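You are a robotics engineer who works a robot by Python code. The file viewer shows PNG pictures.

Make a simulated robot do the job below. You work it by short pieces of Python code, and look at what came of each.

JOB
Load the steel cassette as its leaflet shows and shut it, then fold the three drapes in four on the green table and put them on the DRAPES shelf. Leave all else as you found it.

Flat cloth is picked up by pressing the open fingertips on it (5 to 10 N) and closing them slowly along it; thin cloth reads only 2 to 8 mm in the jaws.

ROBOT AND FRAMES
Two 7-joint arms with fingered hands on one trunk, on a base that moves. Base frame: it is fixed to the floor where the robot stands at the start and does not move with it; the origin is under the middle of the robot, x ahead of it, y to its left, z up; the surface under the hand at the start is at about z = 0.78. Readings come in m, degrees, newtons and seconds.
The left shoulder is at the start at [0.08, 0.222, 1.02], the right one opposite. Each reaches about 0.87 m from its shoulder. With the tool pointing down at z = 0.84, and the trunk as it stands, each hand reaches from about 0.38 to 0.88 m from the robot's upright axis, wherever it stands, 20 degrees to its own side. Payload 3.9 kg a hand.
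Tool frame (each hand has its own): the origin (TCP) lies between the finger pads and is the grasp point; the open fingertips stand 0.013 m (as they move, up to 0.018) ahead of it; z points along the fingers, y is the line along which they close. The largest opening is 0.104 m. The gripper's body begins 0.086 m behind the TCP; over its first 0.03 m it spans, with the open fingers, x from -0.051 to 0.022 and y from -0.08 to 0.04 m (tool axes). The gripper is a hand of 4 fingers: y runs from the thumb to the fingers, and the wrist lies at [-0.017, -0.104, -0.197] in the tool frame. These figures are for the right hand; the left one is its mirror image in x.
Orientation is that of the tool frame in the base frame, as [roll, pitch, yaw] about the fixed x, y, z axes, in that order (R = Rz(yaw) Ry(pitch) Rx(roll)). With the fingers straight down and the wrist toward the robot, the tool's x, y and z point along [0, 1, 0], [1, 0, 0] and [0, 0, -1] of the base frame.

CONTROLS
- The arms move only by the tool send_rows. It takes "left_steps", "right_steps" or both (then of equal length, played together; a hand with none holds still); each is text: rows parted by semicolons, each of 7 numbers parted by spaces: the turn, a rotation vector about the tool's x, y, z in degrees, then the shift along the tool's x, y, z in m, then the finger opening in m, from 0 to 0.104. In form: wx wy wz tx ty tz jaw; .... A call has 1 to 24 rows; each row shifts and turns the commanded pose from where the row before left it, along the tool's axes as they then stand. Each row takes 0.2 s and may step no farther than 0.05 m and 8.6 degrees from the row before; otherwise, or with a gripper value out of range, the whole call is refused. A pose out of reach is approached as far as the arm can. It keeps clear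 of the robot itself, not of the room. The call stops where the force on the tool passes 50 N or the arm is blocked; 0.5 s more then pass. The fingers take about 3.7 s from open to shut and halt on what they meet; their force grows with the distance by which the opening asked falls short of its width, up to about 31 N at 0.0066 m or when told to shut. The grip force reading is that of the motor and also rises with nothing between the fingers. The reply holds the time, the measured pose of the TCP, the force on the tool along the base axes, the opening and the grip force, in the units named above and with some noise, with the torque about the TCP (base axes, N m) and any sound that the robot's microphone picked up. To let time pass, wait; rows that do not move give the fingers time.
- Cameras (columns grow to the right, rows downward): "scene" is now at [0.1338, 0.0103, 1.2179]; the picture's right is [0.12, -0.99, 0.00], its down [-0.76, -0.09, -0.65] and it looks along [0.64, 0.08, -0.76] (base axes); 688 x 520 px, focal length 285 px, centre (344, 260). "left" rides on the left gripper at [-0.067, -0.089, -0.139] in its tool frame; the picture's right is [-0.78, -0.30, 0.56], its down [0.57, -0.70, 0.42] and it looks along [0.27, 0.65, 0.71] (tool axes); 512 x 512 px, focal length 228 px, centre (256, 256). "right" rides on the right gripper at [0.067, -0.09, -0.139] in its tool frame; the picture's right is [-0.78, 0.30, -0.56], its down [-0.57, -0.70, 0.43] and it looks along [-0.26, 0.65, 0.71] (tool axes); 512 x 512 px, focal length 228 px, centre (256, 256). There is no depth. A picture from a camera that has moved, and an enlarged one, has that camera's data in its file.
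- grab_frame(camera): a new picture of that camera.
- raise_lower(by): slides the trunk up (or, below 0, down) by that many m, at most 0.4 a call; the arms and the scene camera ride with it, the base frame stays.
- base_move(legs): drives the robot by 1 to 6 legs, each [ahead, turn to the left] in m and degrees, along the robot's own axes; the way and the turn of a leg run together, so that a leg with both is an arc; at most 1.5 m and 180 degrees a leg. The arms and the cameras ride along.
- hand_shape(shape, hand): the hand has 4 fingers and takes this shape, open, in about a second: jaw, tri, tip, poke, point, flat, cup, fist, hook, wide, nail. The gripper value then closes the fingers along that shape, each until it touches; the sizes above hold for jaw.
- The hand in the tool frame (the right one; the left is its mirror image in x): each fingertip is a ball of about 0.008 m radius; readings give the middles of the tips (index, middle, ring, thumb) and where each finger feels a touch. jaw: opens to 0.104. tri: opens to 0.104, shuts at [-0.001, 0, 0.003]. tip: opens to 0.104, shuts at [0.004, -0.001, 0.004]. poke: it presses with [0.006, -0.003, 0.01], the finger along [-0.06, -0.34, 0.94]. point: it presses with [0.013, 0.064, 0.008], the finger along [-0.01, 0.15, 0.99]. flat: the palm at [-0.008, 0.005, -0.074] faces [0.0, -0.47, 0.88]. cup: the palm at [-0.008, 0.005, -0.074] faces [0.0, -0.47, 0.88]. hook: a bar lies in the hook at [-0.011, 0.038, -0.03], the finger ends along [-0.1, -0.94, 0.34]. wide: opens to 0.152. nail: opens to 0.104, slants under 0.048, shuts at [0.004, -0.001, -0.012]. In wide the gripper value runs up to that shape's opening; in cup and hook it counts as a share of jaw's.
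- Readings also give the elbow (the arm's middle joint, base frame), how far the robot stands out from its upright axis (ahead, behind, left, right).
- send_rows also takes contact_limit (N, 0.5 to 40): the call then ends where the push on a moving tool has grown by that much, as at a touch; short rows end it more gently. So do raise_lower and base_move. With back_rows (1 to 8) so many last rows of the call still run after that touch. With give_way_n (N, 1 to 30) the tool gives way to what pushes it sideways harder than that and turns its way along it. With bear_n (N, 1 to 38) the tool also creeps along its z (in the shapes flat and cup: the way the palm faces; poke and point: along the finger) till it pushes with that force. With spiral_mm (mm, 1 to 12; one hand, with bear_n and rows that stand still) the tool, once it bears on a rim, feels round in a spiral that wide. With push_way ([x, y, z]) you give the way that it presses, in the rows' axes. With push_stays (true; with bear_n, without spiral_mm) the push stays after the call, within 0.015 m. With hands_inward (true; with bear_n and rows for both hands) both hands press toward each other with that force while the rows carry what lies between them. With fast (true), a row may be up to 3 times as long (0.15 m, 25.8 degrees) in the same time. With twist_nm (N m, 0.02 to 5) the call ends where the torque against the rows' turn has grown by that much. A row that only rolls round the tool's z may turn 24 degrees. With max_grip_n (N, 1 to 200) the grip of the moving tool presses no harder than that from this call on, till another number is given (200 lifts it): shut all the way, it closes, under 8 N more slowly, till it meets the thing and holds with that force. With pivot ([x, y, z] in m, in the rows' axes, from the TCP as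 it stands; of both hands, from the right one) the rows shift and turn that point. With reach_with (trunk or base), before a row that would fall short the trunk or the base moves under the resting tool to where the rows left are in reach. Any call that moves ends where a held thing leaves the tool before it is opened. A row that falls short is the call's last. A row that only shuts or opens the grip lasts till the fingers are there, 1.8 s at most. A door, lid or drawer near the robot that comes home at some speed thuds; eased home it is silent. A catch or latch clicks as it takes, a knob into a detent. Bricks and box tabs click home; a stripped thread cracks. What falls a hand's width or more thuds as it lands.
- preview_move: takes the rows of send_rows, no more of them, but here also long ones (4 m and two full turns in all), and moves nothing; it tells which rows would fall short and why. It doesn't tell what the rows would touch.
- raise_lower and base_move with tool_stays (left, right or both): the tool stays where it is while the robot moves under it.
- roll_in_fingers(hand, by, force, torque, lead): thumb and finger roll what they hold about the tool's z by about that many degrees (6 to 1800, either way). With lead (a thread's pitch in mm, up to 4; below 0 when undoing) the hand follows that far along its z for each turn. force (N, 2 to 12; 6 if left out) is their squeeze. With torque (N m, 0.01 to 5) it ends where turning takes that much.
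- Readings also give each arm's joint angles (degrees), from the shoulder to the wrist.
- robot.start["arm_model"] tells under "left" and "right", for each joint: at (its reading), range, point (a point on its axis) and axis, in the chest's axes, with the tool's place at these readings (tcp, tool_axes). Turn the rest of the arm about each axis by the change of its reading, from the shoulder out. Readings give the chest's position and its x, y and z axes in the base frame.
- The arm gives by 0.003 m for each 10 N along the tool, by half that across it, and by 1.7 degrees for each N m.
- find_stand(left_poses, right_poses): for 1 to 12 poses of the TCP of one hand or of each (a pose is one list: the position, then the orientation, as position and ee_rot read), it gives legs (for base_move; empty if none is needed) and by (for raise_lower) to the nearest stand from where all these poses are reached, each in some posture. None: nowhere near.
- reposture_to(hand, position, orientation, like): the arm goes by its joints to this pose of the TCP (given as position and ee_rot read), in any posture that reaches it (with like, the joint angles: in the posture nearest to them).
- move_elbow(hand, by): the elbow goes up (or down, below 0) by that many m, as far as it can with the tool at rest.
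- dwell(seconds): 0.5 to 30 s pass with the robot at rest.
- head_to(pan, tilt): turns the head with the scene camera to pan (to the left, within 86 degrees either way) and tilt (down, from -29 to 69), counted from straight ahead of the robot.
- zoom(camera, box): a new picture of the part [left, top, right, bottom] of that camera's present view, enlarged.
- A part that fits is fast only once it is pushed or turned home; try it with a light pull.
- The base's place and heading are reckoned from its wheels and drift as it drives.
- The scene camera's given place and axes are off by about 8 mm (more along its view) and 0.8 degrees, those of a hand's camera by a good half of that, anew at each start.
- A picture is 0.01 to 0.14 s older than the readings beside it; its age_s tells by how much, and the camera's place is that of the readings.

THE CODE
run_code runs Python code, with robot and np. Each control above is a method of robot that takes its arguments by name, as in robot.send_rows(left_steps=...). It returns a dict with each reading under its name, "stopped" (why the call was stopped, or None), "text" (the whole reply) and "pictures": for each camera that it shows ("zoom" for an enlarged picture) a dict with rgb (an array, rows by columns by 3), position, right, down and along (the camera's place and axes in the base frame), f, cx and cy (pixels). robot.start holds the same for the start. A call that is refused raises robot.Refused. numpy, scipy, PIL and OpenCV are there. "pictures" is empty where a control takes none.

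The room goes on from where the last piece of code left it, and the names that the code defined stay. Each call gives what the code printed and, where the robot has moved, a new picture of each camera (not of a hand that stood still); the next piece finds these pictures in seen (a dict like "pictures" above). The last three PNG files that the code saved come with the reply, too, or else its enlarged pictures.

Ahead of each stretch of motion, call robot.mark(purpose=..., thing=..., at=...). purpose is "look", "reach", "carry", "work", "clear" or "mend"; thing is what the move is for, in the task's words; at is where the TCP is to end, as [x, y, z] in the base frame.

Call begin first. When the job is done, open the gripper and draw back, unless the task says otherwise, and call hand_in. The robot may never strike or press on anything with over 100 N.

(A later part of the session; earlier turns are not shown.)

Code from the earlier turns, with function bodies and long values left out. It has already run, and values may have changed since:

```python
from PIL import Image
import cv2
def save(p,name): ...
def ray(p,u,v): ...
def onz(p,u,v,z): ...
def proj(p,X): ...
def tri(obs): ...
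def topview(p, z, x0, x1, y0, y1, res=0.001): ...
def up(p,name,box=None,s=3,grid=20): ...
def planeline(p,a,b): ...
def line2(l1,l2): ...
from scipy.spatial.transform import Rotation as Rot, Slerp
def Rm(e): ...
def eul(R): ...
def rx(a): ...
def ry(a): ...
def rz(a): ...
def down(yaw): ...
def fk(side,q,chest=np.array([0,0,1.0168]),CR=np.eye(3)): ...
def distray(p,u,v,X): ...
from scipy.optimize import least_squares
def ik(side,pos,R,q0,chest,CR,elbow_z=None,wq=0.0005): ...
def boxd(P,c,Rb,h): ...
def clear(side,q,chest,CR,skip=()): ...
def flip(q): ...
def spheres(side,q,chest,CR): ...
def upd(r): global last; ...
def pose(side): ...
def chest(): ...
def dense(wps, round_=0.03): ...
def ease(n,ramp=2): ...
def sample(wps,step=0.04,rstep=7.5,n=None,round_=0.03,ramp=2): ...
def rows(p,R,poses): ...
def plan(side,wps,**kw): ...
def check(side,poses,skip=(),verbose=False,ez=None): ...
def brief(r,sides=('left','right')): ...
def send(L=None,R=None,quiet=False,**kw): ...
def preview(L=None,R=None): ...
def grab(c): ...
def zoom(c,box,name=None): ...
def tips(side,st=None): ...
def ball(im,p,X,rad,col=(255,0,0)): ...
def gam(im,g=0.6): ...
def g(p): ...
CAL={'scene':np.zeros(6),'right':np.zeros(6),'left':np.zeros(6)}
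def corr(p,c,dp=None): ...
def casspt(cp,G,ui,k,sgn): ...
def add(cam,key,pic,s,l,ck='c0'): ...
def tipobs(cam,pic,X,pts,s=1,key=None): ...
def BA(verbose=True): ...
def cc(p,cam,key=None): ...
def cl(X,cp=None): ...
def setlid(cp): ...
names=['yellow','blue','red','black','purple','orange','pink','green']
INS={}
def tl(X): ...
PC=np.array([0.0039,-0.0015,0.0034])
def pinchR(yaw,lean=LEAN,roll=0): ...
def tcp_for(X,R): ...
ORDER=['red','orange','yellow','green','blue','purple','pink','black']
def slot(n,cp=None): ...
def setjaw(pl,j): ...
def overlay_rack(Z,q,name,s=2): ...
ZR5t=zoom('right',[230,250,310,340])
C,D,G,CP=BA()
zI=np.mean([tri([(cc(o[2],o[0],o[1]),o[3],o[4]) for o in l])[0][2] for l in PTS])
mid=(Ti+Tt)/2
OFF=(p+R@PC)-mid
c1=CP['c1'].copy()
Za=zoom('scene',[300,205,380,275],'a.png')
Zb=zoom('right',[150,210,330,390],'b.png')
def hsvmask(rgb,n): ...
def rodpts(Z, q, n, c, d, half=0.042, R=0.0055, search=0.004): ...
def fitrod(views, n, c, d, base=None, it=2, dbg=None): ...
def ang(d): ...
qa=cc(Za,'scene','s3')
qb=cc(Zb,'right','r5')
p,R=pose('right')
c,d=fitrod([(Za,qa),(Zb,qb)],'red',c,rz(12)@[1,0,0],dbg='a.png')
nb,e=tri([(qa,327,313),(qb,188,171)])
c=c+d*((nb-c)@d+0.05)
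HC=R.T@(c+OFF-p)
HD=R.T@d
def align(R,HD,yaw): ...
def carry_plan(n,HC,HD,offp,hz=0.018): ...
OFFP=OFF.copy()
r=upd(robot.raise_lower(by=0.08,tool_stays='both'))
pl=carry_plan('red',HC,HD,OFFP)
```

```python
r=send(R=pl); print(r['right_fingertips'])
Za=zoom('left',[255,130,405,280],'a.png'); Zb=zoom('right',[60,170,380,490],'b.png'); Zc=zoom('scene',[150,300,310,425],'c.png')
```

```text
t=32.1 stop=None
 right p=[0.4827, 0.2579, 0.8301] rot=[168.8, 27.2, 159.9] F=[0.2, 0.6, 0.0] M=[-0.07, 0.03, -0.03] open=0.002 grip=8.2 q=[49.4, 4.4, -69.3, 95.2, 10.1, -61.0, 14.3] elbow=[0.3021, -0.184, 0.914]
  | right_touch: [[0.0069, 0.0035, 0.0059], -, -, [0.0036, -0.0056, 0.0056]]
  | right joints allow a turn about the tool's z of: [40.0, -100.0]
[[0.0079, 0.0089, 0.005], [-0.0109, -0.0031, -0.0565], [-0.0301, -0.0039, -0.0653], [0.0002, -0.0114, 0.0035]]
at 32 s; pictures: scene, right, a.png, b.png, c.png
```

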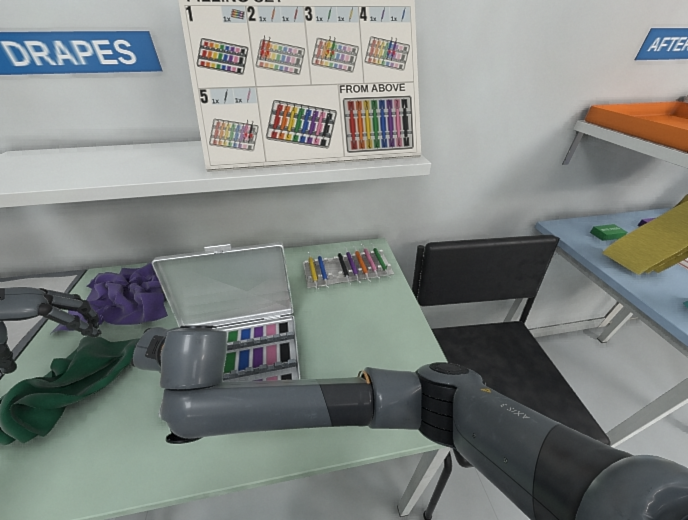

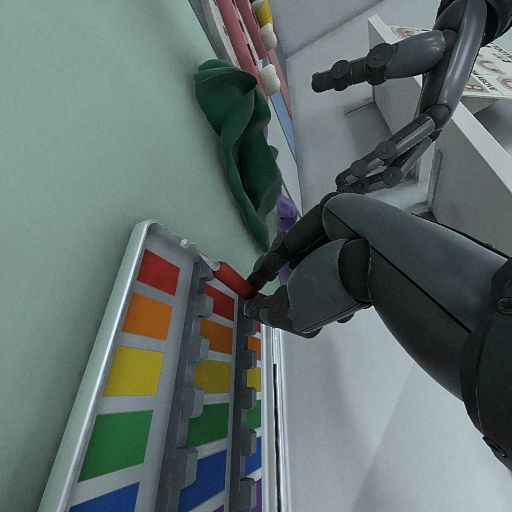

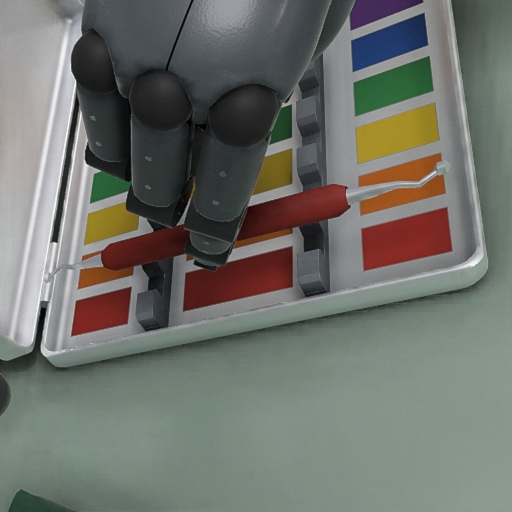

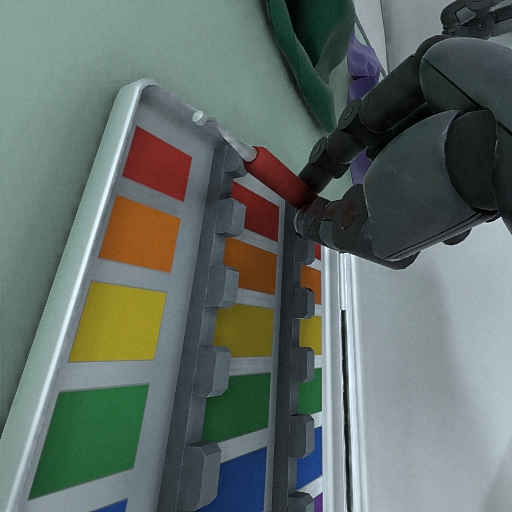

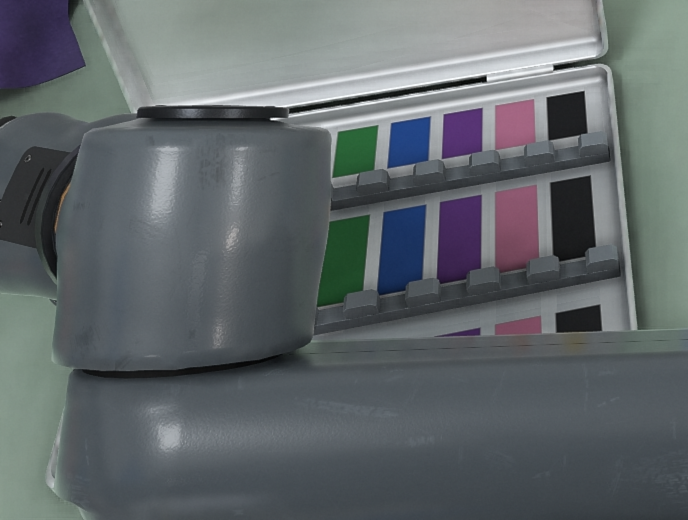

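```python
from scipy.ndimage import map_coordinates as mc
def pnp_cass(Z,cam,cp,dp0=None,dbg=None,skipmid=()):
    dp=np.zeros(6) if dp0 is None else np.array(dp0,float)
    masks=[cv2.GaussianBlur(hsvmask(Z['rgb'],n).astype(np.float32),(0,0),0.6) for n in ORDER]
    Rc=rz(cp[3]);H,W=masks[0].shape
    E=[]
    for k in range(8):
        v0=(3.5-k)*G[0]
        for a,b in [(2,3),(4,5),(6,7)]:
            for u in np.linspace(G[a]+0.003,G[b]-0.003,6):
                for sg in (-1,1): E.append((k,[u,v0+sg*G[1],0],[0,sg,0]))
            for v in np.linspace(-0.007,0.007,4):
                E.append((k,[G[a],v0+v,0],[-1,0,0]));E.append((k,[G[b],v0+v,0],[1,0,0]))
    for srch,fs in [(0.006,0.001),(0.003,0.0003),(0.001,0.00012)]:
        q=corr(Z,CAL[cam],dp); obs=[]
        t=np.linspace(-srch,srch,81)
        for k,X,n in E:
            X=cp[:3]+Rc@X;n=Rc@np.array(n,float)
            if (X-q['position'])@q['along']<0.03: continue
            uv=proj(q,X+np.outer(t,n))
            if uv.min()<1 or uv[:,0].max()>W-1 or uv[:,1].max()>H-1: continue
            pr=mc(masks[k],[uv[:,1]-0.5,uv[:,0]-0.5],order=1)
            i=np.where((pr[:-1]>=0.5)&(pr[1:]<0.5))[0]
            if len(i)!=1: continue
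            i=i[0];fr=(pr[i]-0.5)/(pr[i]-pr[i+1]); obs.append((X,n,uv[i]*(1-fr)+uv[i+1]*fr))
        Xs=np.array([o[0] for o in obs]);Ns=np.array([o[1] for o in obs]);UV=np.array([o[2] for o in obs])
        def f(x):
            q=corr(Z,CAL[cam],x[:6]); d=q['along']+np.outer((UV[:,0]-q['cx'])/q['f'],q['right'])+np.outer((UV[:,1]-q['cy'])/q['f'],q['down'])
            P=q['position']+d*((cp[2]-q['position'][2])/d[:,2])[:,None]
            return np.r_[(((P-Xs)*Ns).sum(1)-x[6])/fs,x[:3]/0.01,x[3:6]/0.02,x[6]/0.0002]
        s=least_squares(f,np.r_[dp,0],loss='cauchy',x_scale=0.001); dp=s.x[:6]
    res=s.fun[:-7]*fs
    print('  pnp',cam,'n',len(res),'inl',int((np.abs(res)<0.0003).sum()),'dp',dp)
    if dbg:
        im=gam(Z['rgb'])
        for (u,v),e in zip(UV,res): cv2.circle(im,(int(u),int(v)),1,(0,255,255) if abs(e)<0.0003 else (255,0,0),-1)
        Image.fromarray(im).save(dbg)
    return dp
dL=pnp_cass(Za,'left',c1,dbg='a.png'); dR=pnp_cass(Zb,'right',c1,dbg='b.png')
qa=corr(Za,CAL['left'],dL);qb=corr(Zb,CAL['right'],dR)
p,R=pose('right')
c,d=fitrod([(Za,qa),(Zb,qb)],'red',p+R@HC-OFFP,R@HD,dbg='c.png')
nb,e=tri([(qa,352,197),(qb,251,155)]); print(e); c=c+d*((nb-c)@d+0.05)
print('rod rel slot',rz(-c1[3])@(c-slot('red')),ang(rz(-c1[3])@d),'told-true',p+R@HC-c)
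```

```text
pnp left n 186 inl 149 dp [-0.0033 -0.0019 -0.0025 -0.0133 -0.0053  0.0079]
  pnp right n 183 inl 163 dp [-0.0046  0.0008  0.0001  0.004   0.0005 -0.0024]
  rod pts [27, 14] rms mm 0.13
[0.0006, 0.0006]
rod rel slot [-0.0033  0.0008  0.0181] (np.float64(-2.4), np.float64(-1.0)) told-true [ 0.003  -0.0024  0.0023]
at 32 s; pictures: a.png, b.png, c.png
```

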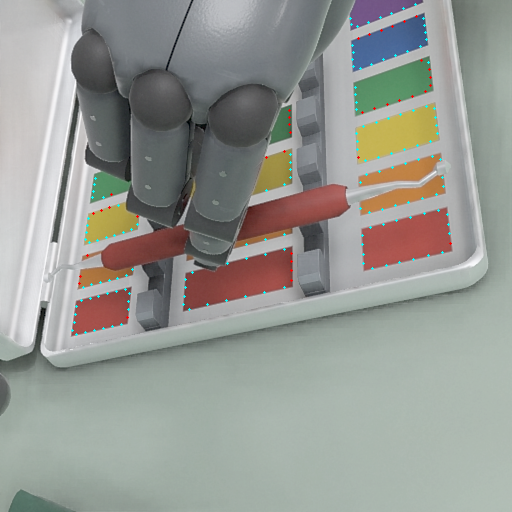

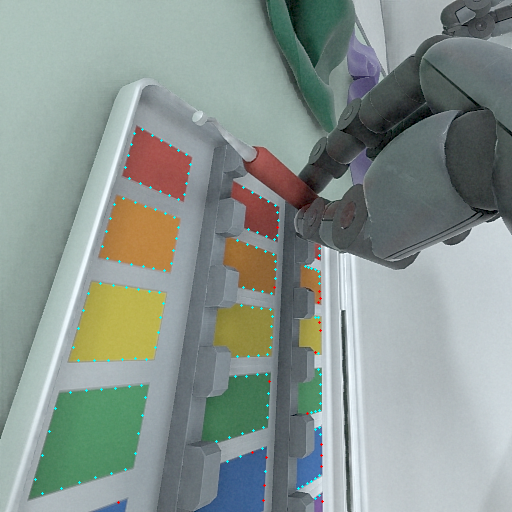

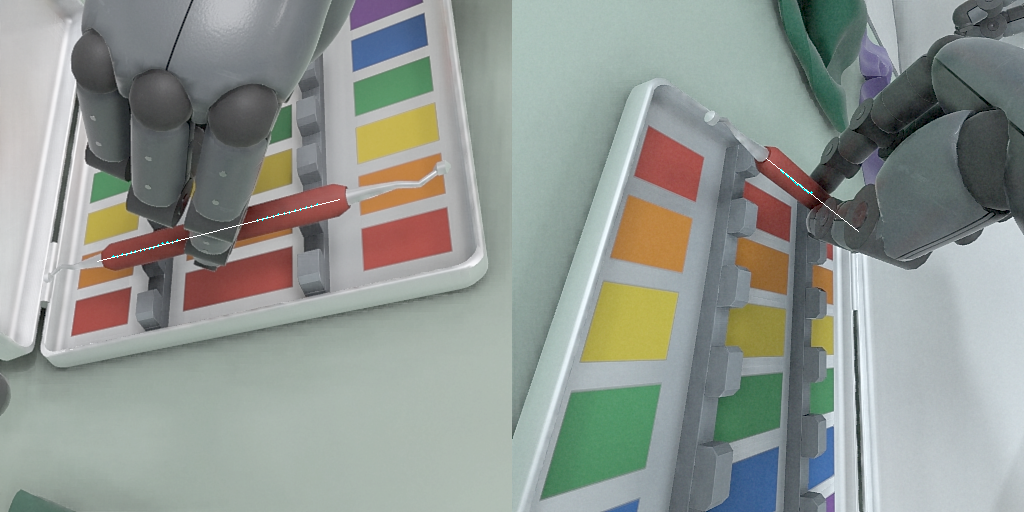

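```python
def lower_into(n,c,d,limit=2.5,extra=0.003):
    p,R=pose('right'); hd=R.T@d; R1_=align(R,hd,c1[3]); S=slot(n)
    hc=HC; cur=p+R@hc; dlt=S-c
    def T(f,z): return cur+dlt*[f,f,0]+[0,0,z]-R1_@hc
    pl=[(T(1,dlt[2]*0.3),R1_,0),(T(1,dlt[2]*0.6),R1_,0),(T(1,dlt[2]*0.85),R1_,0),(T(1,dlt[2]),R1_,0),(T(1,dlt[2]-extra),R1_,0)]
    r=send(R=pl,contact_limit=limit); p1,R2_=pose('right'); print('  height over nominal seat',round((p1+R2_@hc-cur)[2]-dlt[2],4)); return r
r=lower_into('red',c,d)
Za=zoom('left',[255,130,405,280],'a.png'); Zb=zoom('right',[120,200,320,400],'b.png')
```

```text
t=34.0 stop=stopped in row 5 (right hand): the force on the tool changed by as much as was asked; the commanded pose now lies on the row's line, as far along as the tool got
 right p=[0.4859, 0.2575, 0.8107] rot=[168.1, 28.3, 161.7] F=[0.2, 0.7, 1.4] M=[-0.06, -0.01, -0.08] open=0.0022 grip=8.4 q=[48.0, 5.4, -70.8, 93.6, 8.7, -56.3, 13.1] elbow=[0.2979, -0.1909, 0.9081]
  | right_touch: [[0.0066, 0.0049, 0.0062], -, -, [0.0022, -0.0064, 0.0043]]
  | right joints allow a turn about the tool's z of: [40.0, -100.0]
  | stopped in row 5 (right hand): the force on the tool changed by as much as was asked; the commanded pose now lies on the row's line, as far along as the tool got
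  height over nominal seat -0.0013
at 34 s; pictures: scene, right, a.png, b.png
```

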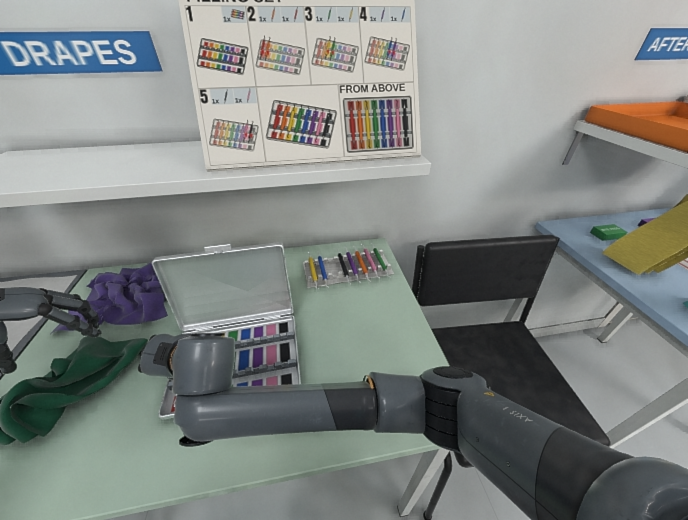

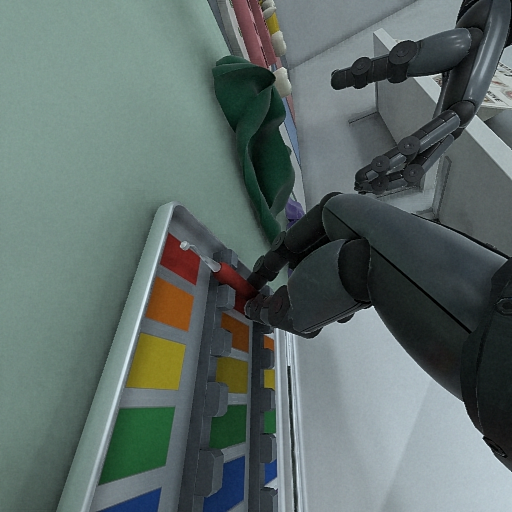

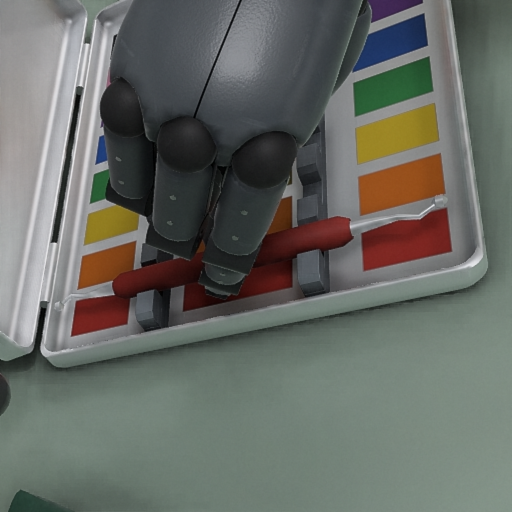

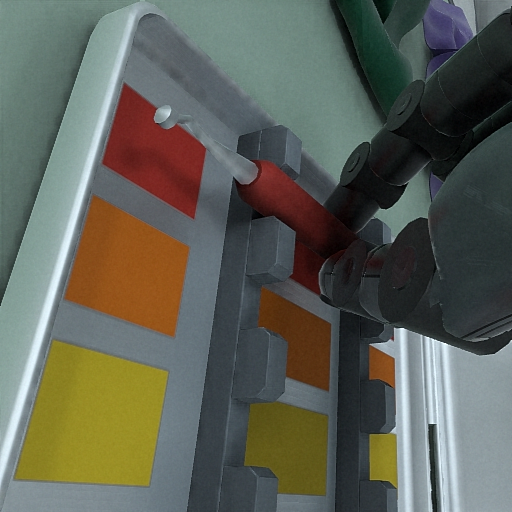

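```python
dR2=pnp_cass(Zb,'right',c1,dR)
qa=corr(Za,CAL['left'],dL);qb=corr(Zb,CAL['right'],dR2)
p,R=pose('right')
c,d=fitrod([(Za,qa),(Zb,qb)],'red',slot('red'),rz(c1[3])@[1,0,0],dbg='c.png')
nb,e=tri([(qa,354,229),(qb,247,173)]); print(e); c=c+d*((nb-c)@d+0.05)
print('rod rel slot',rz(-c1[3])@(c-slot('red')),ang(rz(-c1[3])@d))
b0=cl(onz(qb,197,420,c1[2]),c1); print('rail foot',b0)
def onu(q,u,v,uu):
    o,dd=ray(q,u,v);o=cl(o,c1);dd=rz(-c1[3])@dd;return o+dd*(uu-o[0])/dd[0]
up(g(Zb),'a.png',[150,180,330,512],3,20)
for uv in [(226,430),(228,330),(234,280)]: print(onu(qb,*uv,b0[0]))
```

```text
pnp right n 95 inl 91 dp [-0.0045  0.0008  0.0001  0.0025  0.0011 -0.0025]
  rod pts [12, 6] rms mm 0.24
[0.0002, 0.0002]
rod rel slot [ 0.0001 -0.0001 -0.0003] (np.float64(0.3), np.float64(0.6))
rail foot [-0.0387  0.0445  0.    ]
[-0.0387  0.0423  0.0081]
[-0.0387  0.0635  0.0054]
[-0.0387  0.0755  0.0053]
at 34 s; pictures: c.png, a.png
```

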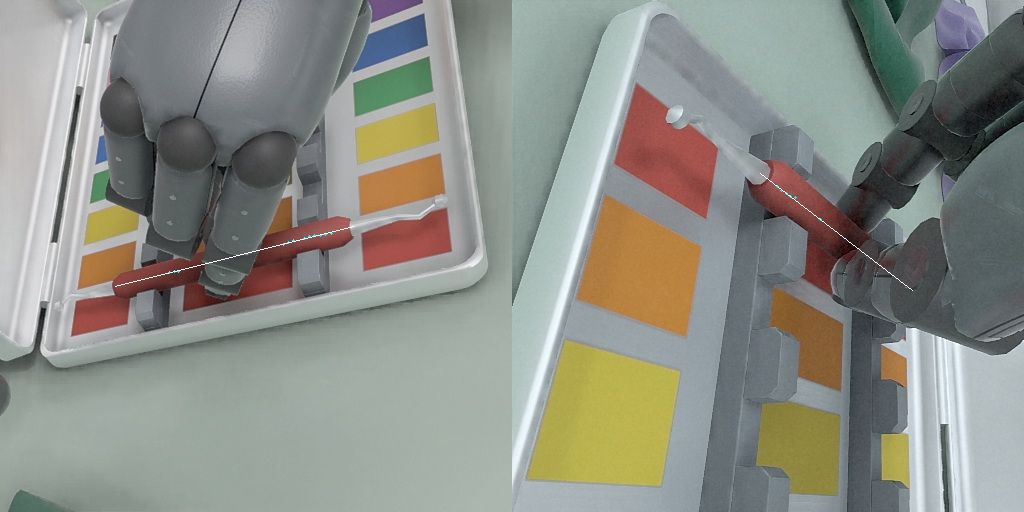

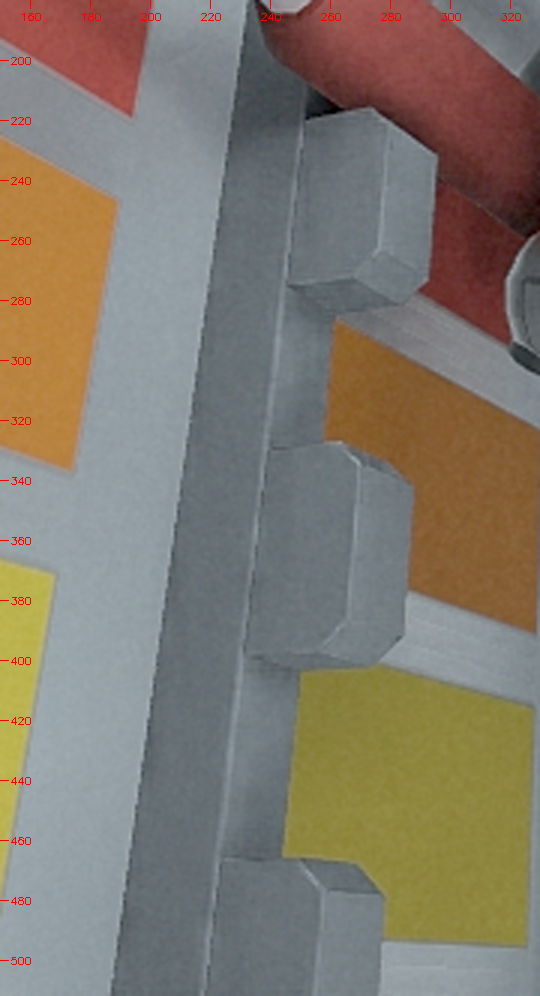

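```python
def camB(q): return np.array([q['right'],q['down'],q['along']]).T
q5=cc(ZR5t,'right','r5'); MIDCAM=camB(q5).T@(mid-q5['position'])
CCAM=camB(qb).T@(c-qb['position']); DCAM=camB(qb).T@d; print(MIDCAM,CCAM)
HD=pose('right')[1].T@d; OFFP=pose('right')[0]+pose('right')[1]@HC-c; print('OFFP',OFFP,'HD',HD)
LEFT=[n for n in names if n!='red']; IYAW={n:5.6 for n in names}
def measure_rack(dbg='a.png'):
    Z=zoom('scene',[296,236,404,300]); q=cc(Z,'scene','s3'); im=gam(Z['rgb'])
    for n in LEFT:
        c=INS[n].copy(); d=rz(IYAW[n])@np.array([1.,0,0])
        pp=rodpts(Z,q,n,c,d,search=0.005)
        if len(pp)<10: print(n,'few',len(pp)); continue
        P=np.array([onz(q,u,v,zI) for u,v in pp]); a,b=np.polyfit(P[:,0]-c[0],P[:,1],1)
        print(n,len(pp),'dy mm',round((b-c[1])*1000,1),'yaw',round(np.degrees(np.arctan(a)),1),'y',round(b,4))
        INS[n]=np.array([c[0],b,zI]); IYAW[n]=np.degrees(np.arctan(a))
        for u,v in pp: cv2.circle(im,(int(u),int(v)),1,(0,255,255),-1)
    if dbg: Image.fromarray(im).save(dbg)
measure_rack()
RG=align(pinchR(5.6),HD,5.6); print(eul(RG))
OFFG=OFF.copy()
def to_rack_plan(n,openj=0.0135,hz=0.019):
    p,R=pose('right'); X=INS[n]; Rg=align(pinchR(5.6),HD,IYAW[n])
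    cur=p+R@PC
    def T(Y,R_): return np.array(Y)-R_@PC+OFFG
    w=[(p+[0,0,0.035],R,openj),(T([0.515,min(cur[1]-0.02,0.0),0.85],R),R,openj),(T([0.60,min(X[1],-0.04)*0.6-0.025,0.848],Rg),Rg,openj),(T(X+[-0.045,-0.006 if X[1]>-0.05 else 0,0.036],Rg),Rg,openj),(T(X+[0,0,hz],Rg),Rg,openj)]
    return setjaw(plan('right',w,step=0.045,round_=0.025),openj)
pl=to_rack_plan('orange'); print(len(pl)); check('right',pl); print(np.array([p for p,_,_ in pl]))
```

```text
[-0.0011  0.0302  0.1793] [-0.0024  0.0312  0.1809]
OFFP [ 0.0029 -0.0023  0.0013] HD [-0.8137  0.2994  0.4983]
yellow 41 dy mm -0.2 yaw 5.9 y -0.0059
blue 43 dy mm 2.9 yaw 5.8 y -0.0326
black 41 dy mm -2.0 yaw 6.0 y -0.0913
purple 43 dy mm -0.1 yaw 5.8 y -0.1172
orange 43 dy mm -0.2 yaw 6.0 y -0.1446
pink 40 dy mm -0.0 yaw 5.9 y -0.1714
green 20 dy mm -0.4 yaw 5.3 y -0.2009
[168.5937  27.8172 162.5204]
16
end q [ 55.  44. -46.  73.  90. -43. -64.] {'shelf': (0.052, 'fore', 15), 'lid': (0.067, 'hand', 7), 'tab': (0.097, 'hand', 4), 'wall': (0.111, 'hand', 15), 'chair': (0.107, 'wrist', 15), 'table': (0.056, 'hand', 0)}
[[ 0.4859  0.2575  0.8247]
 [ 0.4877  0.2416  0.8453]
 [ 0.4926  0.2     0.8482]
 [ 0.4974  0.1583  0.85  ]
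 [ 0.5023  0.1166  0.8519]
 [ 0.5071  0.0748  0.8537]
 [ 0.5119  0.0331  0.8555]
 [ 0.5221 -0.0074  0.8568]
 [ 0.5462 -0.0418  0.8564]
 [ 0.5717 -0.0753  0.8558]
 [ 0.5988 -0.1073  0.8549]
 [ 0.6367 -0.1245  0.852 ]
 [ 0.6769 -0.1364  0.8485]
 [ 0.7173 -0.1457  0.8423]
 [ 0.7438 -0.1468  0.8334]
 [ 0.7569 -0.1468  0.8284]]
at 34 s; pictures: a.png
```

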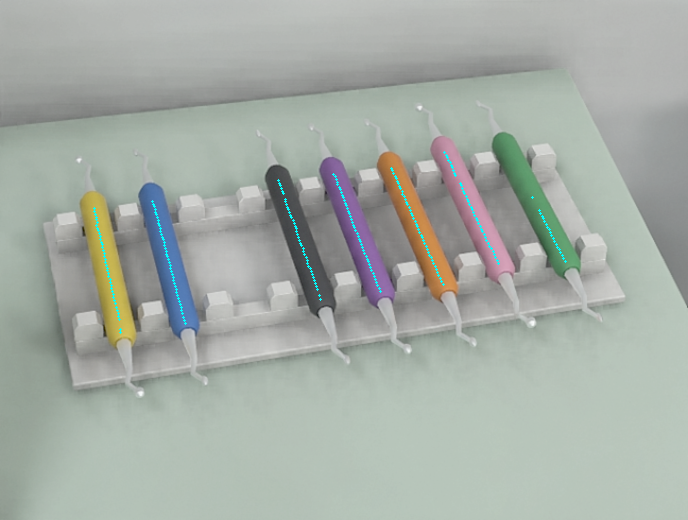

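```python
def release_and_go(prev,n,openj=0.0148):
    p,R=pose('right')
    robot.mark(purpose='clear',thing=prev+' instrument',at=list(p+[0,0,0.03]))
    send(R=[(p,R,openj)],quiet=True)
    pl=to_rack_plan(n,openj); pl=[(p+[0,0,0.007],R,openj),(p+[0,0,0.022],R,openj)]+pl[1:]
    w=check('right',pl); assert min(v[0] for v in w.values())>0.015
    robot.mark(purpose='reach',thing=n+' instrument',at=list(pl[-1][0]-[0,0,0.017]))
    return send(R=pl)
def rack_pnp(n,dbg='b.png'):
    Z=zoom('right',[120,170,380,430]); dp=np.zeros(6)
    for srch in (0.006,0.003):
        q=corr(Z,CAL['right'],dp); obs=[]
        for m in LEFT:
            d=rz(IYAW[m])@np.array([1.,0,0])
            if m=='black': continue
            for uv in rodpts(Z,q,m,INS[m],d,search=srch): obs.append((INS[m],d,uv,m))
        def f(x):
            q=corr(Z,CAL['right'],np.r_[DPX,x[0],x[1],0,0,x[2]]); e=[]
            for c,d,uv,m in obs:
                o,r_=ray(q,*uv); nn=np.cross(r_,d);nn/=np.linalg.norm(nn); e.append((c-o)@nn/0.0003)
            return np.r_[e,(x[0]-0.0015)/0.003,(x[1]-DPZ)/0.0004,x[2]/0.005]
        s=least_squares(f,np.zeros(3),loss='soft_l1',x_scale=0.001); dp=np.r_[DPX,s.x[0],s.x[1],0,0,s.x[2]]
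    q=corr(Z,CAL['right'],dp); mid=q['position']+camB(q)@MIDCAM
    print('  rack pnp',{m:(sum(o[3]==m for o in obs),round(float(np.mean([e for o,e in zip(obs,s.fun) if o[3]==m]))*0.3,2)) for m in {o[3] for o in obs}},'dp',dp,'mid rel',rz(-IYAW[n])@(mid-INS[n]))
    im=gam(Z['rgb'])
    for c,d,uv,m in obs: cv2.circle(im,(int(uv[0]),int(uv[1])),1,(0,255,255),-1)
    for m in LEFT:
        u=proj(q,INS[m]-rz(IYAW[m])@np.array([0.0497,0,0])); cv2.circle(im,(int(u[0]),int(u[1])),2,(255,0,255),-1)
    Image.fromarray(cv2.resize(im,None,fx=1.5,fy=1.5)).save(dbg)
    return mid
DPX=-0.0007;DPZ=-0.0003
r=release_and_go('red','orange')
mid=rack_pnp('orange'); zoom('scene',[335,245,385,283],'a.png'); zoom('scene',[150,300,310,425],'c.png')
```

```text
end q [ 55.  44. -46.  73.  90. -43. -64.] {'shelf': (0.052, 'fore', 16), 'lid': (0.067, 'hand', 8), 'tab': (0.097, 'hand', 5), 'wall': (0.111, 'hand', 16), 'chair': (0.107, 'wrist', 16), 'table': (0.049, 'hand', 0)}
t=39.3 stop=None
 right p=[0.7589, -0.1456, 0.8294] rot=[168.6, 27.7, 163.3] F=[0.0, 0.7, -0.3] M=[-0.05, -0.03, -0.07] open=0.014 grip=0.1 q=[55.9, 44.3, -47.7, 71.6, 91.9, -42.5, -65.1] elbow=[0.32, -0.3671, 1.0121]
  | right joints allow a turn about the tool's z of: [200.0, -50.0]
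  rack pnp {'orange': (33, -0.02), 'purple': (31, -0.08), 'blue': (32, 0.12), 'green': (35, 0.04), 'pink': (43, -0.01)} dp [-0.0007  0.0018 -0.0009  0.      0.     -0.0111] mid rel [0.0029 0.0001 0.0194]
at 39 s; pictures: scene, right, b.png, a.png, c.png
```

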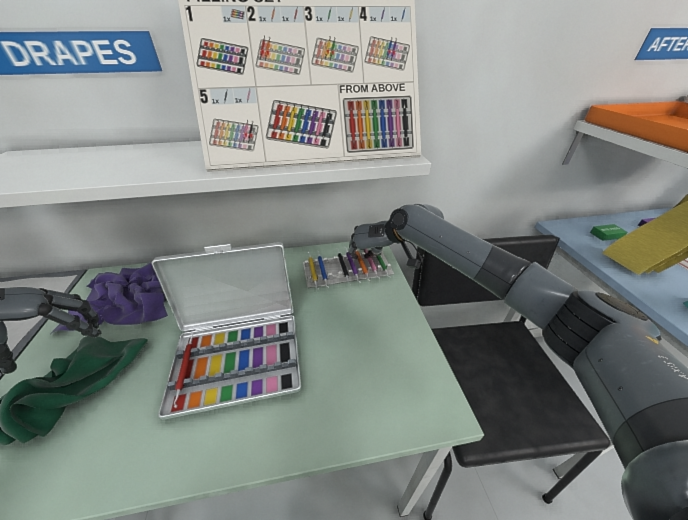

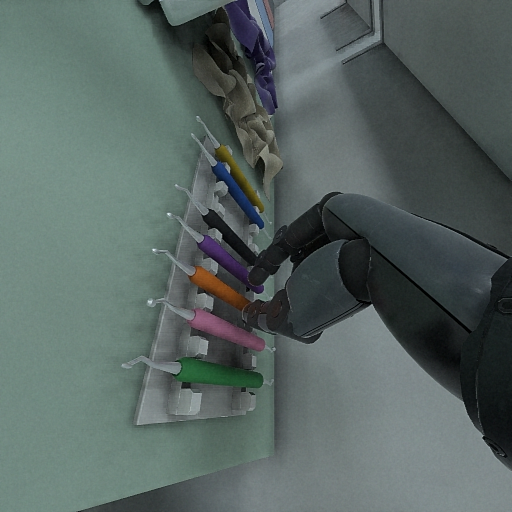

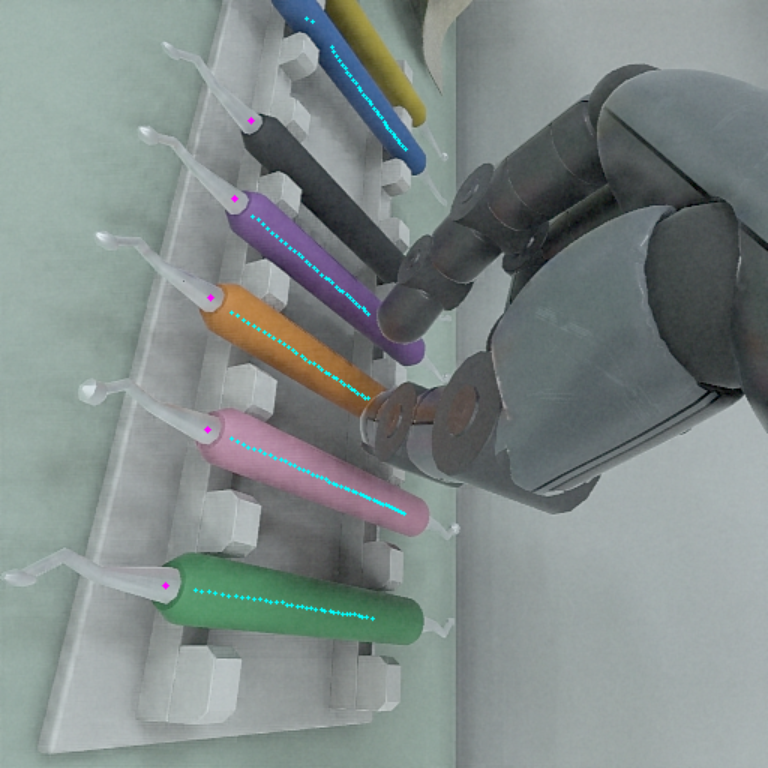

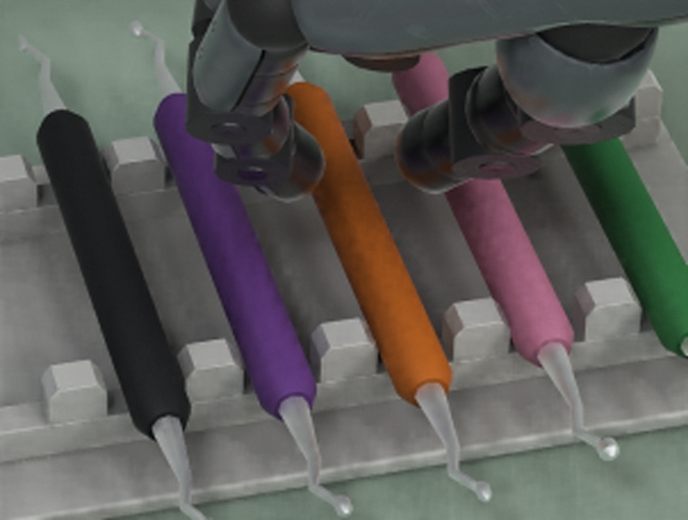

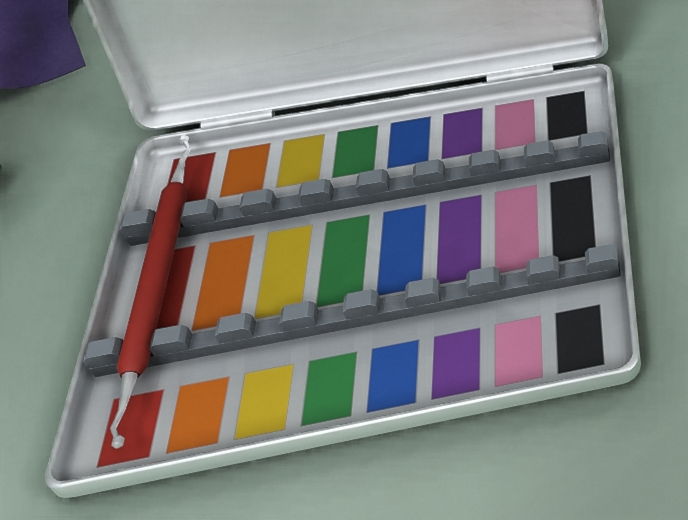

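```python
def grasp(n,mid,h=0.002):
    p,R=pose('right'); d=INS[n]+[0,0,h]-mid
    r=send(R=[(p+d*[1,1,0.45],R,0.0118),(p+d*[1,1,0.8],R,0.0118),(p+d,R,0.0118)],contact_limit=3,quiet=True)
    p,R=pose('right')
    r=send(R=[(p,R,0.0)],max_grip_n=8)
    t=r.get('right_touch'); return r
def carry(n):
    p,R=pose('right'); Rp=align(R,HD,c1[3]); S=slot(n)
    def T(X,R_): return np.array(X)-R_@HC+OFFP
    cur=p+R@HC-OFFG
    w=[(p+[0,0,0.03],R,0),(T([0.62,min(cur[1],-0.04)*0.6-0.022,0.843],Rp),Rp,0),(T([0.505,-0.02,0.845],Rp),Rp,0)]
    if S[1]>0.11: w.append((T([S[0],S[1]-0.04,0.84],Rp),Rp,0))
    else: w.append((T([S[0],S[1]-0.015,0.838],Rp),Rp,0))
    w.append((T(S+[0,0,0.018],Rp),Rp,0))
    pl=sample([(p+[0,0,0.014],R,0)]+w,step=0.042,round_=0.02)
    pl=[(p+[0,0,0.005],R,0),(p+[0,0,0.014],R,0)]+pl
    w=check('right',pl); assert min(v[0] for v in w.values())>0.015
    robot.mark(purpose='carry',thing=n+' instrument',at=list(pl[-1][0]-[0,0,0.018]))
    LEFT.remove(n)
    return send(R=pl)
def slot_view(n,dbg='c.png'):
    global dR,ZA,ZB,QA,QB
    ZA=zoom('left',[255,95,405,245]); ZB=zoom('right',[60,150,380,470])
    dl=pnp_cass(ZA,'left',c1,dL); dR=pnp_cass(ZB,'right',c1,dR)
    ZB2=zoom('right',[170,220,290,340])
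    QA=corr(ZA,CAL['left'],dl);QB=corr(ZB2,CAL['right'],dR)
    c0_=QB['position']+camB(QB)@CCAM; d0=camB(QB)@DCAM
    c,d=fitrod([(ZA,QA),(ZB2,QB)],n,c0_,d0,dbg=dbg)
    print('  nominal rel slot',rz(-c1[3])@(c0_-slot(n)),ang(rz(-c1[3])@d0),' fitted',rz(-c1[3])@(c-slot(n)),ang(rz(-c1[3])@d))
    return c,d
r=grasp('orange',mid); print(r.get('right_touch'))
assert r['right_grip_force']>6 and r['text'].count('right_touch')
r=carry('orange'); c,d=slot_view('orange')
```

```text
t=41.6 stop=None
 right p=[0.756, -0.1461, 0.812] rot=[168.7, 27.7, 163.3] F=[0.0, 0.3, -0.1] M=[-0.07, -0.01, -0.07] open=0.0079 grip=7.8 q=[54.4, 43.6, -47.8, 71.2, 91.5, -41.3, -66.1] elbow=[0.3171, -0.3661, 1.004]
  | left_mean force: [0.04, -0.24, -0.06]
  | right_mean force: [0.05, 0.51, 0.15]
  | right_touch: [[0.0063, 0.005, 0.0048], -, -, [0.0023, -0.0058, 0.0048]]
  | right joints allow a turn about the tool's z of: [200.0, -50.0]
[[0.0063, 0.005, 0.0048], None, None, [0.0023, -0.0058, 0.0048]]
end q [ 46.   9. -67. 100.  11. -60.  10.] {'shelf': (0.045, 'wrist', 2), 'lid': (0.072, 'hand', 8), 'tab': (0.103, 'hand', 13), 'wall': (0.112, 'hand', 0), 'chair': (0.098, 'wrist', 0), 'table': (0.048, 'hand', 0)}
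t=45.7 stop=None
 right p=[0.488, 0.2305, 0.8277] rot=[168.9, 27.9, 162.0] F=[0.3, 1.0, -0.4] M=[-0.08, 0.02, -0.06] open=0.0065 grip=8.2 q=[47.9, 10.0, -68.9, 100.2, 11.8, -59.3, 11.4] elbow=[0.303, -0.2139, 0.9119]
  | right_touch: [[0.0066, 0.005, 0.0046], -, -, [0.0037, -0.0061, 0.0044]]
  | right joints allow a turn about the tool's z of: [50.0, -120.0]
  pnp left n 243 inl 176 dp [-0.002  -0.0016 -0.0033 -0.0156 -0.0032  0.006 ]
  pnp right n 189 inl 154 dp [-0.0048  0.0004  0.0002  0.004   0.0012 -0.0026]
  rod pts [29, 17] rms mm 0.18
  nominal rel slot [-0.0002  0.0003  0.017 ] (np.float64(0.2), np.float64(0.1))  fitted [-0.0002  0.0011  0.0159] (np.float64(2.3), np.float64(-0.2))
at 46 s; pictures: scene, right, c.png
```

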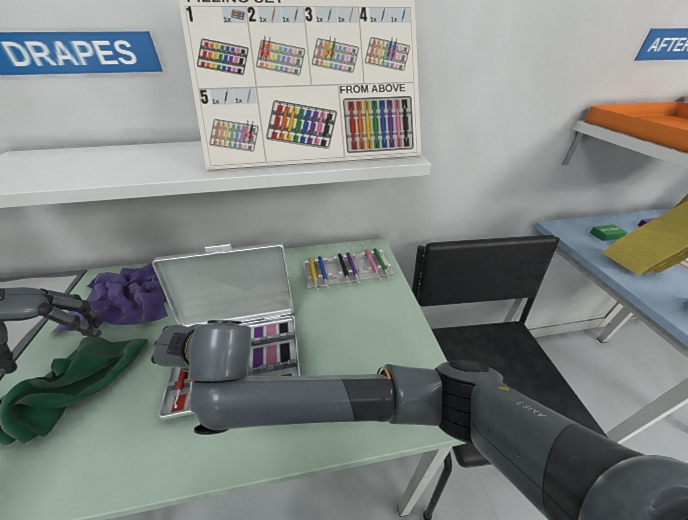

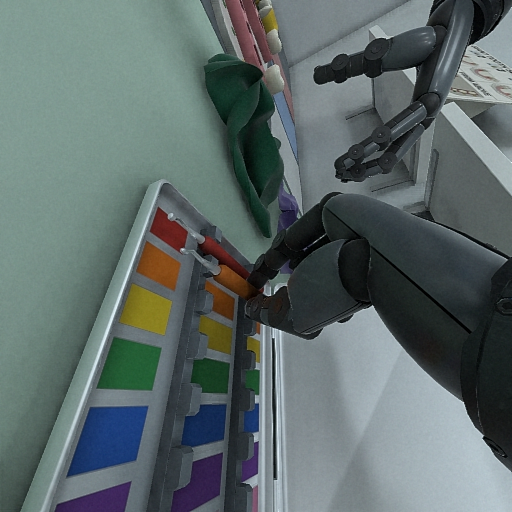

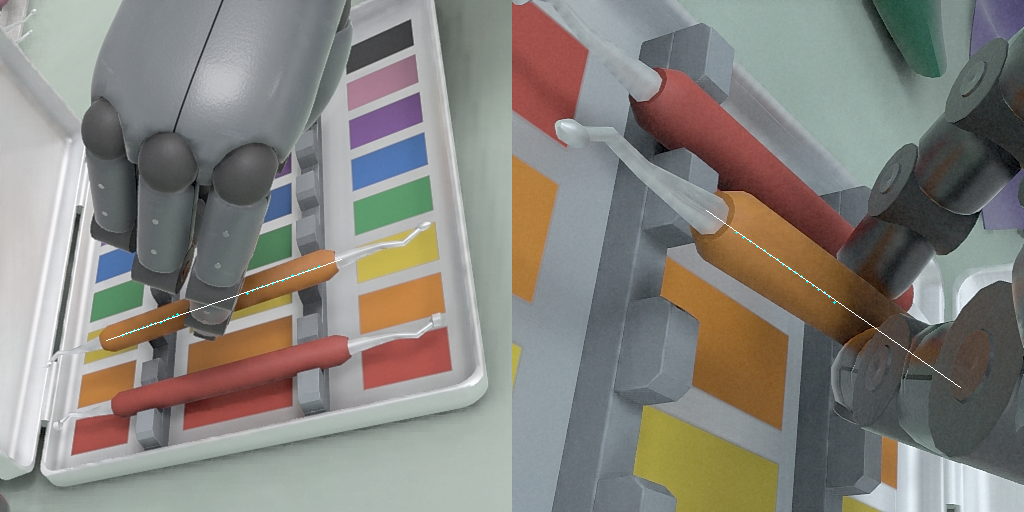

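```python
def release_and_go(prev,n,openj=0.0148):
    p,R=pose('right'); sh=np.array([0,-0.001,0])
    robot.mark(purpose='clear',thing=prev+' instrument',at=list(p+[0,0,0.03]))
    send(R=[(p+sh,R,openj)],quiet=True); p,R=pose('right')
    pl=to_rack_plan(n,openj); pl=[(p+[0,0,0.007],R,openj),(p+[0,0,0.022],R,openj)]+pl[1:]
    w=check('right',pl); assert min(v[0] for v in w.values())>0.015
    robot.mark(purpose='reach',thing=n+' instrument',at=list(pl[-1][0]-[0,0,0.017]))
    return send(R=pl)
def lower_into(n,c,d,limit=2.5,extra=0.003):
    p,R=pose('right'); hd=R.T@d; R1_=align(R,hd,c1[3]); S=slot(n)
    hc=HC; cur=p+R@hc; dlt=S-c
    def T(f,z): return cur+dlt*[f,f,0]+[0,0,z]-R1_@hc
    pl=[(T(1,dlt[2]*0.3),R1_,0),(T(1,dlt[2]*0.6),R1_,0),(T(1,dlt[2]*0.85),R1_,0),(T(1,dlt[2]),R1_,0),(T(1,dlt[2]-extra),R1_,0)]
    r=send(R=pl,contact_limit=limit); p1,R2_=pose('right'); h=(p1+R2_@hc-cur)[2]-dlt[2]; print('  height over nominal seat',round(h,4)); return h
h=lower_into('orange',c,d)
assert h<0.0008
measure_rack(None)
r=release_and_go('orange','yellow'); mid=rack_pnp('yellow'); zoom('scene',[295,245,345,283],'a.png'); zoom('scene',[150,300,310,425],'c.png')
```

```text
t=47.6 stop=stopped in row 5 (right hand): the force on the tool changed by as much as was asked; the commanded pose now lies on the row's line, as far along as the tool got
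 right p=[0.4881, 0.2293, 0.8103] rot=[168.7, 28.4, 159.6] F=[0.1, 1.1, 1.3] M=[-0.08, 0.0, -0.06] open=0.0077 grip=7.7 q=[45.9, 9.1, -70.3, 98.3, 7.3, -58.8, 13.9] elbow=[0.2948, -0.2122, 0.9032]
  | right_touch: [[0.0075, 0.0046, 0.0046], -, -, [0.0039, -0.0065, 0.0046]]
  | right joints allow a turn about the tool's z of: [50.0, -110.0]
  | stopped in row 5 (right hand): the force on the tool changed by as much as was asked; the commanded pose now lies on the row's line, as far along as the tool got
  height over nominal seat -0.0015
yellow 41 dy mm -0.0 yaw 6.0 y -0.0059
blue 43 dy mm 0.0 yaw 5.8 y -0.0326
black 38 dy mm 0.0 yaw 6.0 y -0.0913
purple 43 dy mm 0.4 yaw 5.8 y -0.1167
pink 43 dy mm -3.8 yaw 6.0 y -0.1752
green 17 dy mm 0.0 yaw 5.5 y -0.2009
end q [ 59.  33. -55.  74.  71. -38. -42.] {'shelf': (0.055, 'wrist', 13), 'lid': (0.029, 'hand', 11), 'tab': (0.098, 'hand', 4), 'wall': (0.116, 'hand', 14), 'chair': (0.209, 'wrist', 14), 'table': (0.048, 'hand', 0)}
t=51.9 stop=None
 right p=[0.744, -0.0086, 0.8267] rot=[168.4, 27.5, 162.6] F=[0.2, 0.7, 0.0] M=[-0.07, 0.01, -0.06] open=0.0148 grip=0.1 q=[59.3, 33.0, -55.3, 74.5, 71.1, -37.0, -41.2] elbow=[0.3412, -0.312, 0.9991]
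  | right joints allow a turn about the tool's z of: [120.0, -50.0]
  rack pnp {'yellow': (30, 0.01), 'blue': (43, -0.0)} dp [-0.0007  0.0018 -0.0004  0.      0.     -0.0069] mid rel [ 0.0002 -0.0008  0.0171]
at 52 s; pictures: scene, right, b.png, a.png, c.png
```

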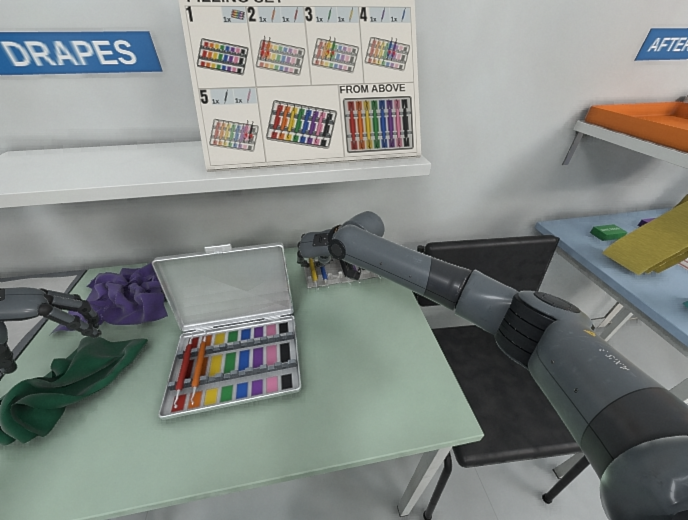

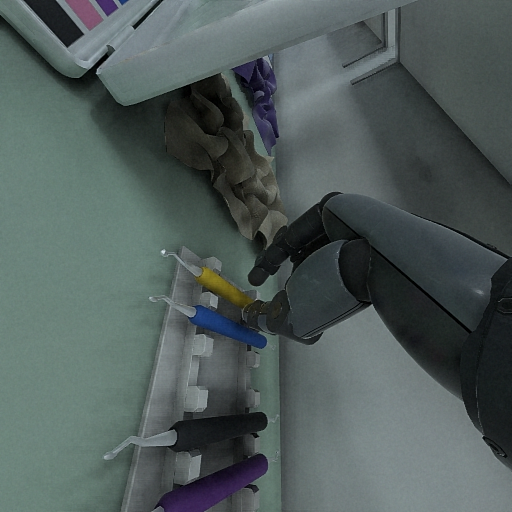

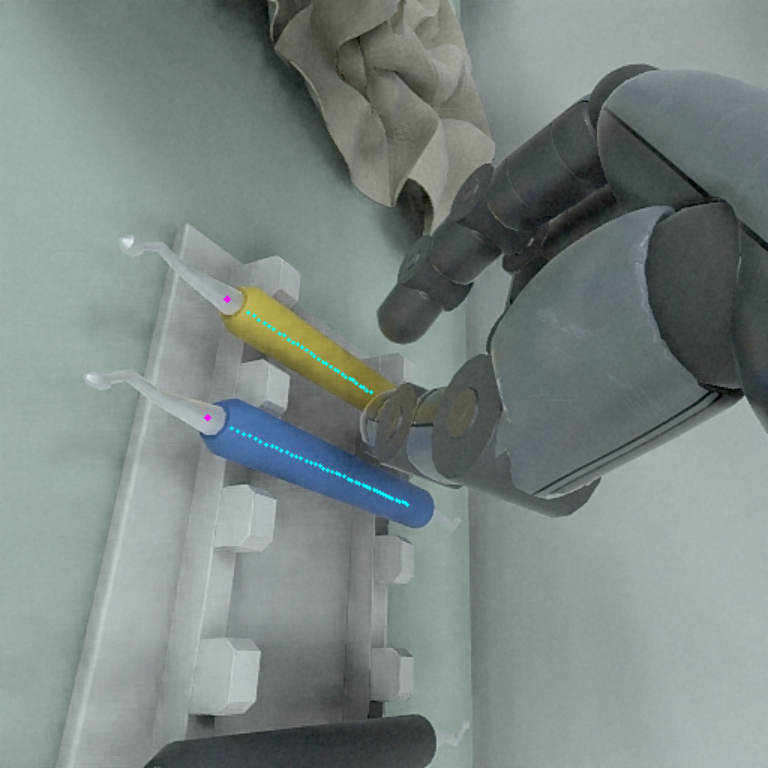

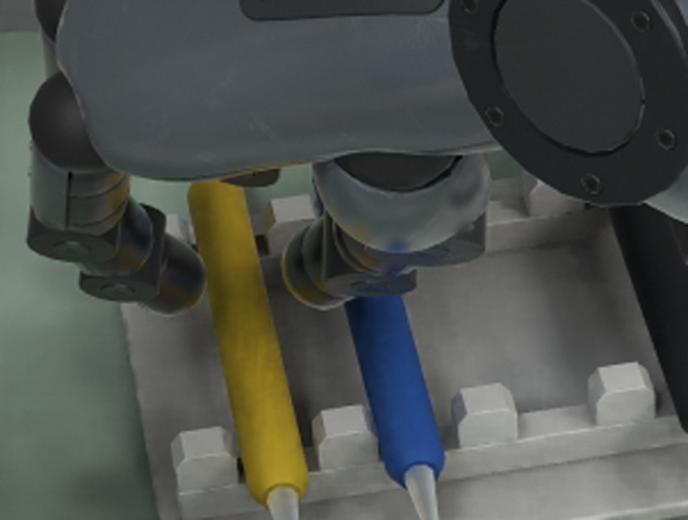

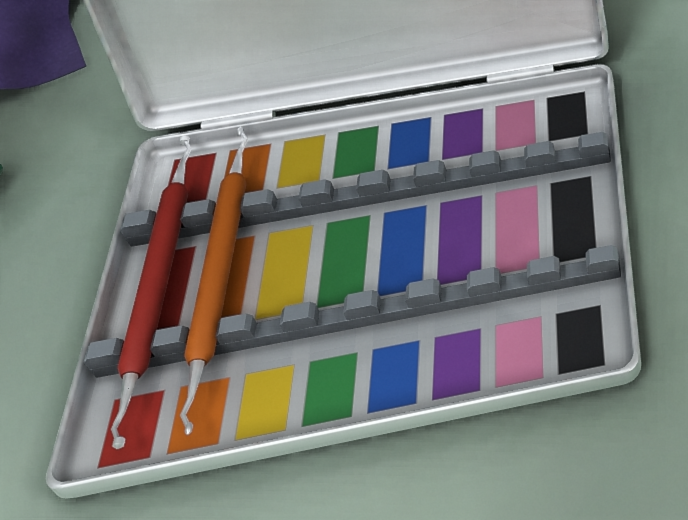

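```python
r=grasp('yellow',mid)
assert r['right_grip_force']>6 and r['text'].count('right_touch')
r=carry('yellow'); c,d=slot_view('yellow')
```

```text
t=54.2 stop=None
 right p=[0.7432, -0.0082, 0.8116] rot=[168.5, 27.6, 162.6] F=[0.2, 0.5, 0.2] M=[-0.09, 0.04, -0.06] open=0.0058 grip=8.4 q=[58.3, 32.2, -55.7, 73.5, 70.5, -35.7, -41.9] elbow=[0.339, -0.3092, 0.9931]
  | left_mean force: [0.08, 0.01, -0.08]
  | right_mean force: [0.02, 0.8, 0.23]
  | right_touch: [[0.0059, 0.0043, 0.0051], -, -, [0.0032, -0.0064, 0.0046]]
  | right joints allow a turn about the tool's z of: [100.0, -50.0]
end q [ 44.  14. -67. 105.  12. -60.   8.] {'shelf': (0.048, 'wrist', 2), 'lid': (0.038, 'hand', 4), 'tab': (0.104, 'hand', 12), 'wall': (0.117, 'hand', 0), 'chair': (0.203, 'wrist', 0), 'table': (0.048, 'hand', 0)}
t=57.9 stop=None
 right p=[0.4904, 0.2022, 0.8291] rot=[168.7, 27.6, 161.7] F=[0.2, 0.9, -0.3] M=[-0.07, 0.01, -0.05] open=0.0056 grip=8.6 q=[45.5, 14.5, -67.4, 105.3, 12.7, -59.7, 9.7] elbow=[0.298, -0.239, 0.9059]
  | right_touch: [[0.006, 0.0051, 0.0052], -, -, [0.0026, -0.0062, 0.0033]]
  | right joints allow a turn about the tool's z of: [60.0, -140.0]
  pnp left n 278 inl 204 dp [-0.0032 -0.0012 -0.0038 -0.0164 -0.0071  0.006 ]
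  pnp right n 210 inl 176 dp [-0.0045  0.0008  0.0005  0.0029  0.0026 -0.0027]
  rod pts [30, 18] rms mm 0.2
  nominal rel slot [0.     0.0002 0.0181] (np.float64(-0.0), np.float64(-0.3))  fitted [0.     0.001  0.0177] (np.float64(2.4), np.float64(-0.1))
at 58 s; pictures: scene, right, c.png
```

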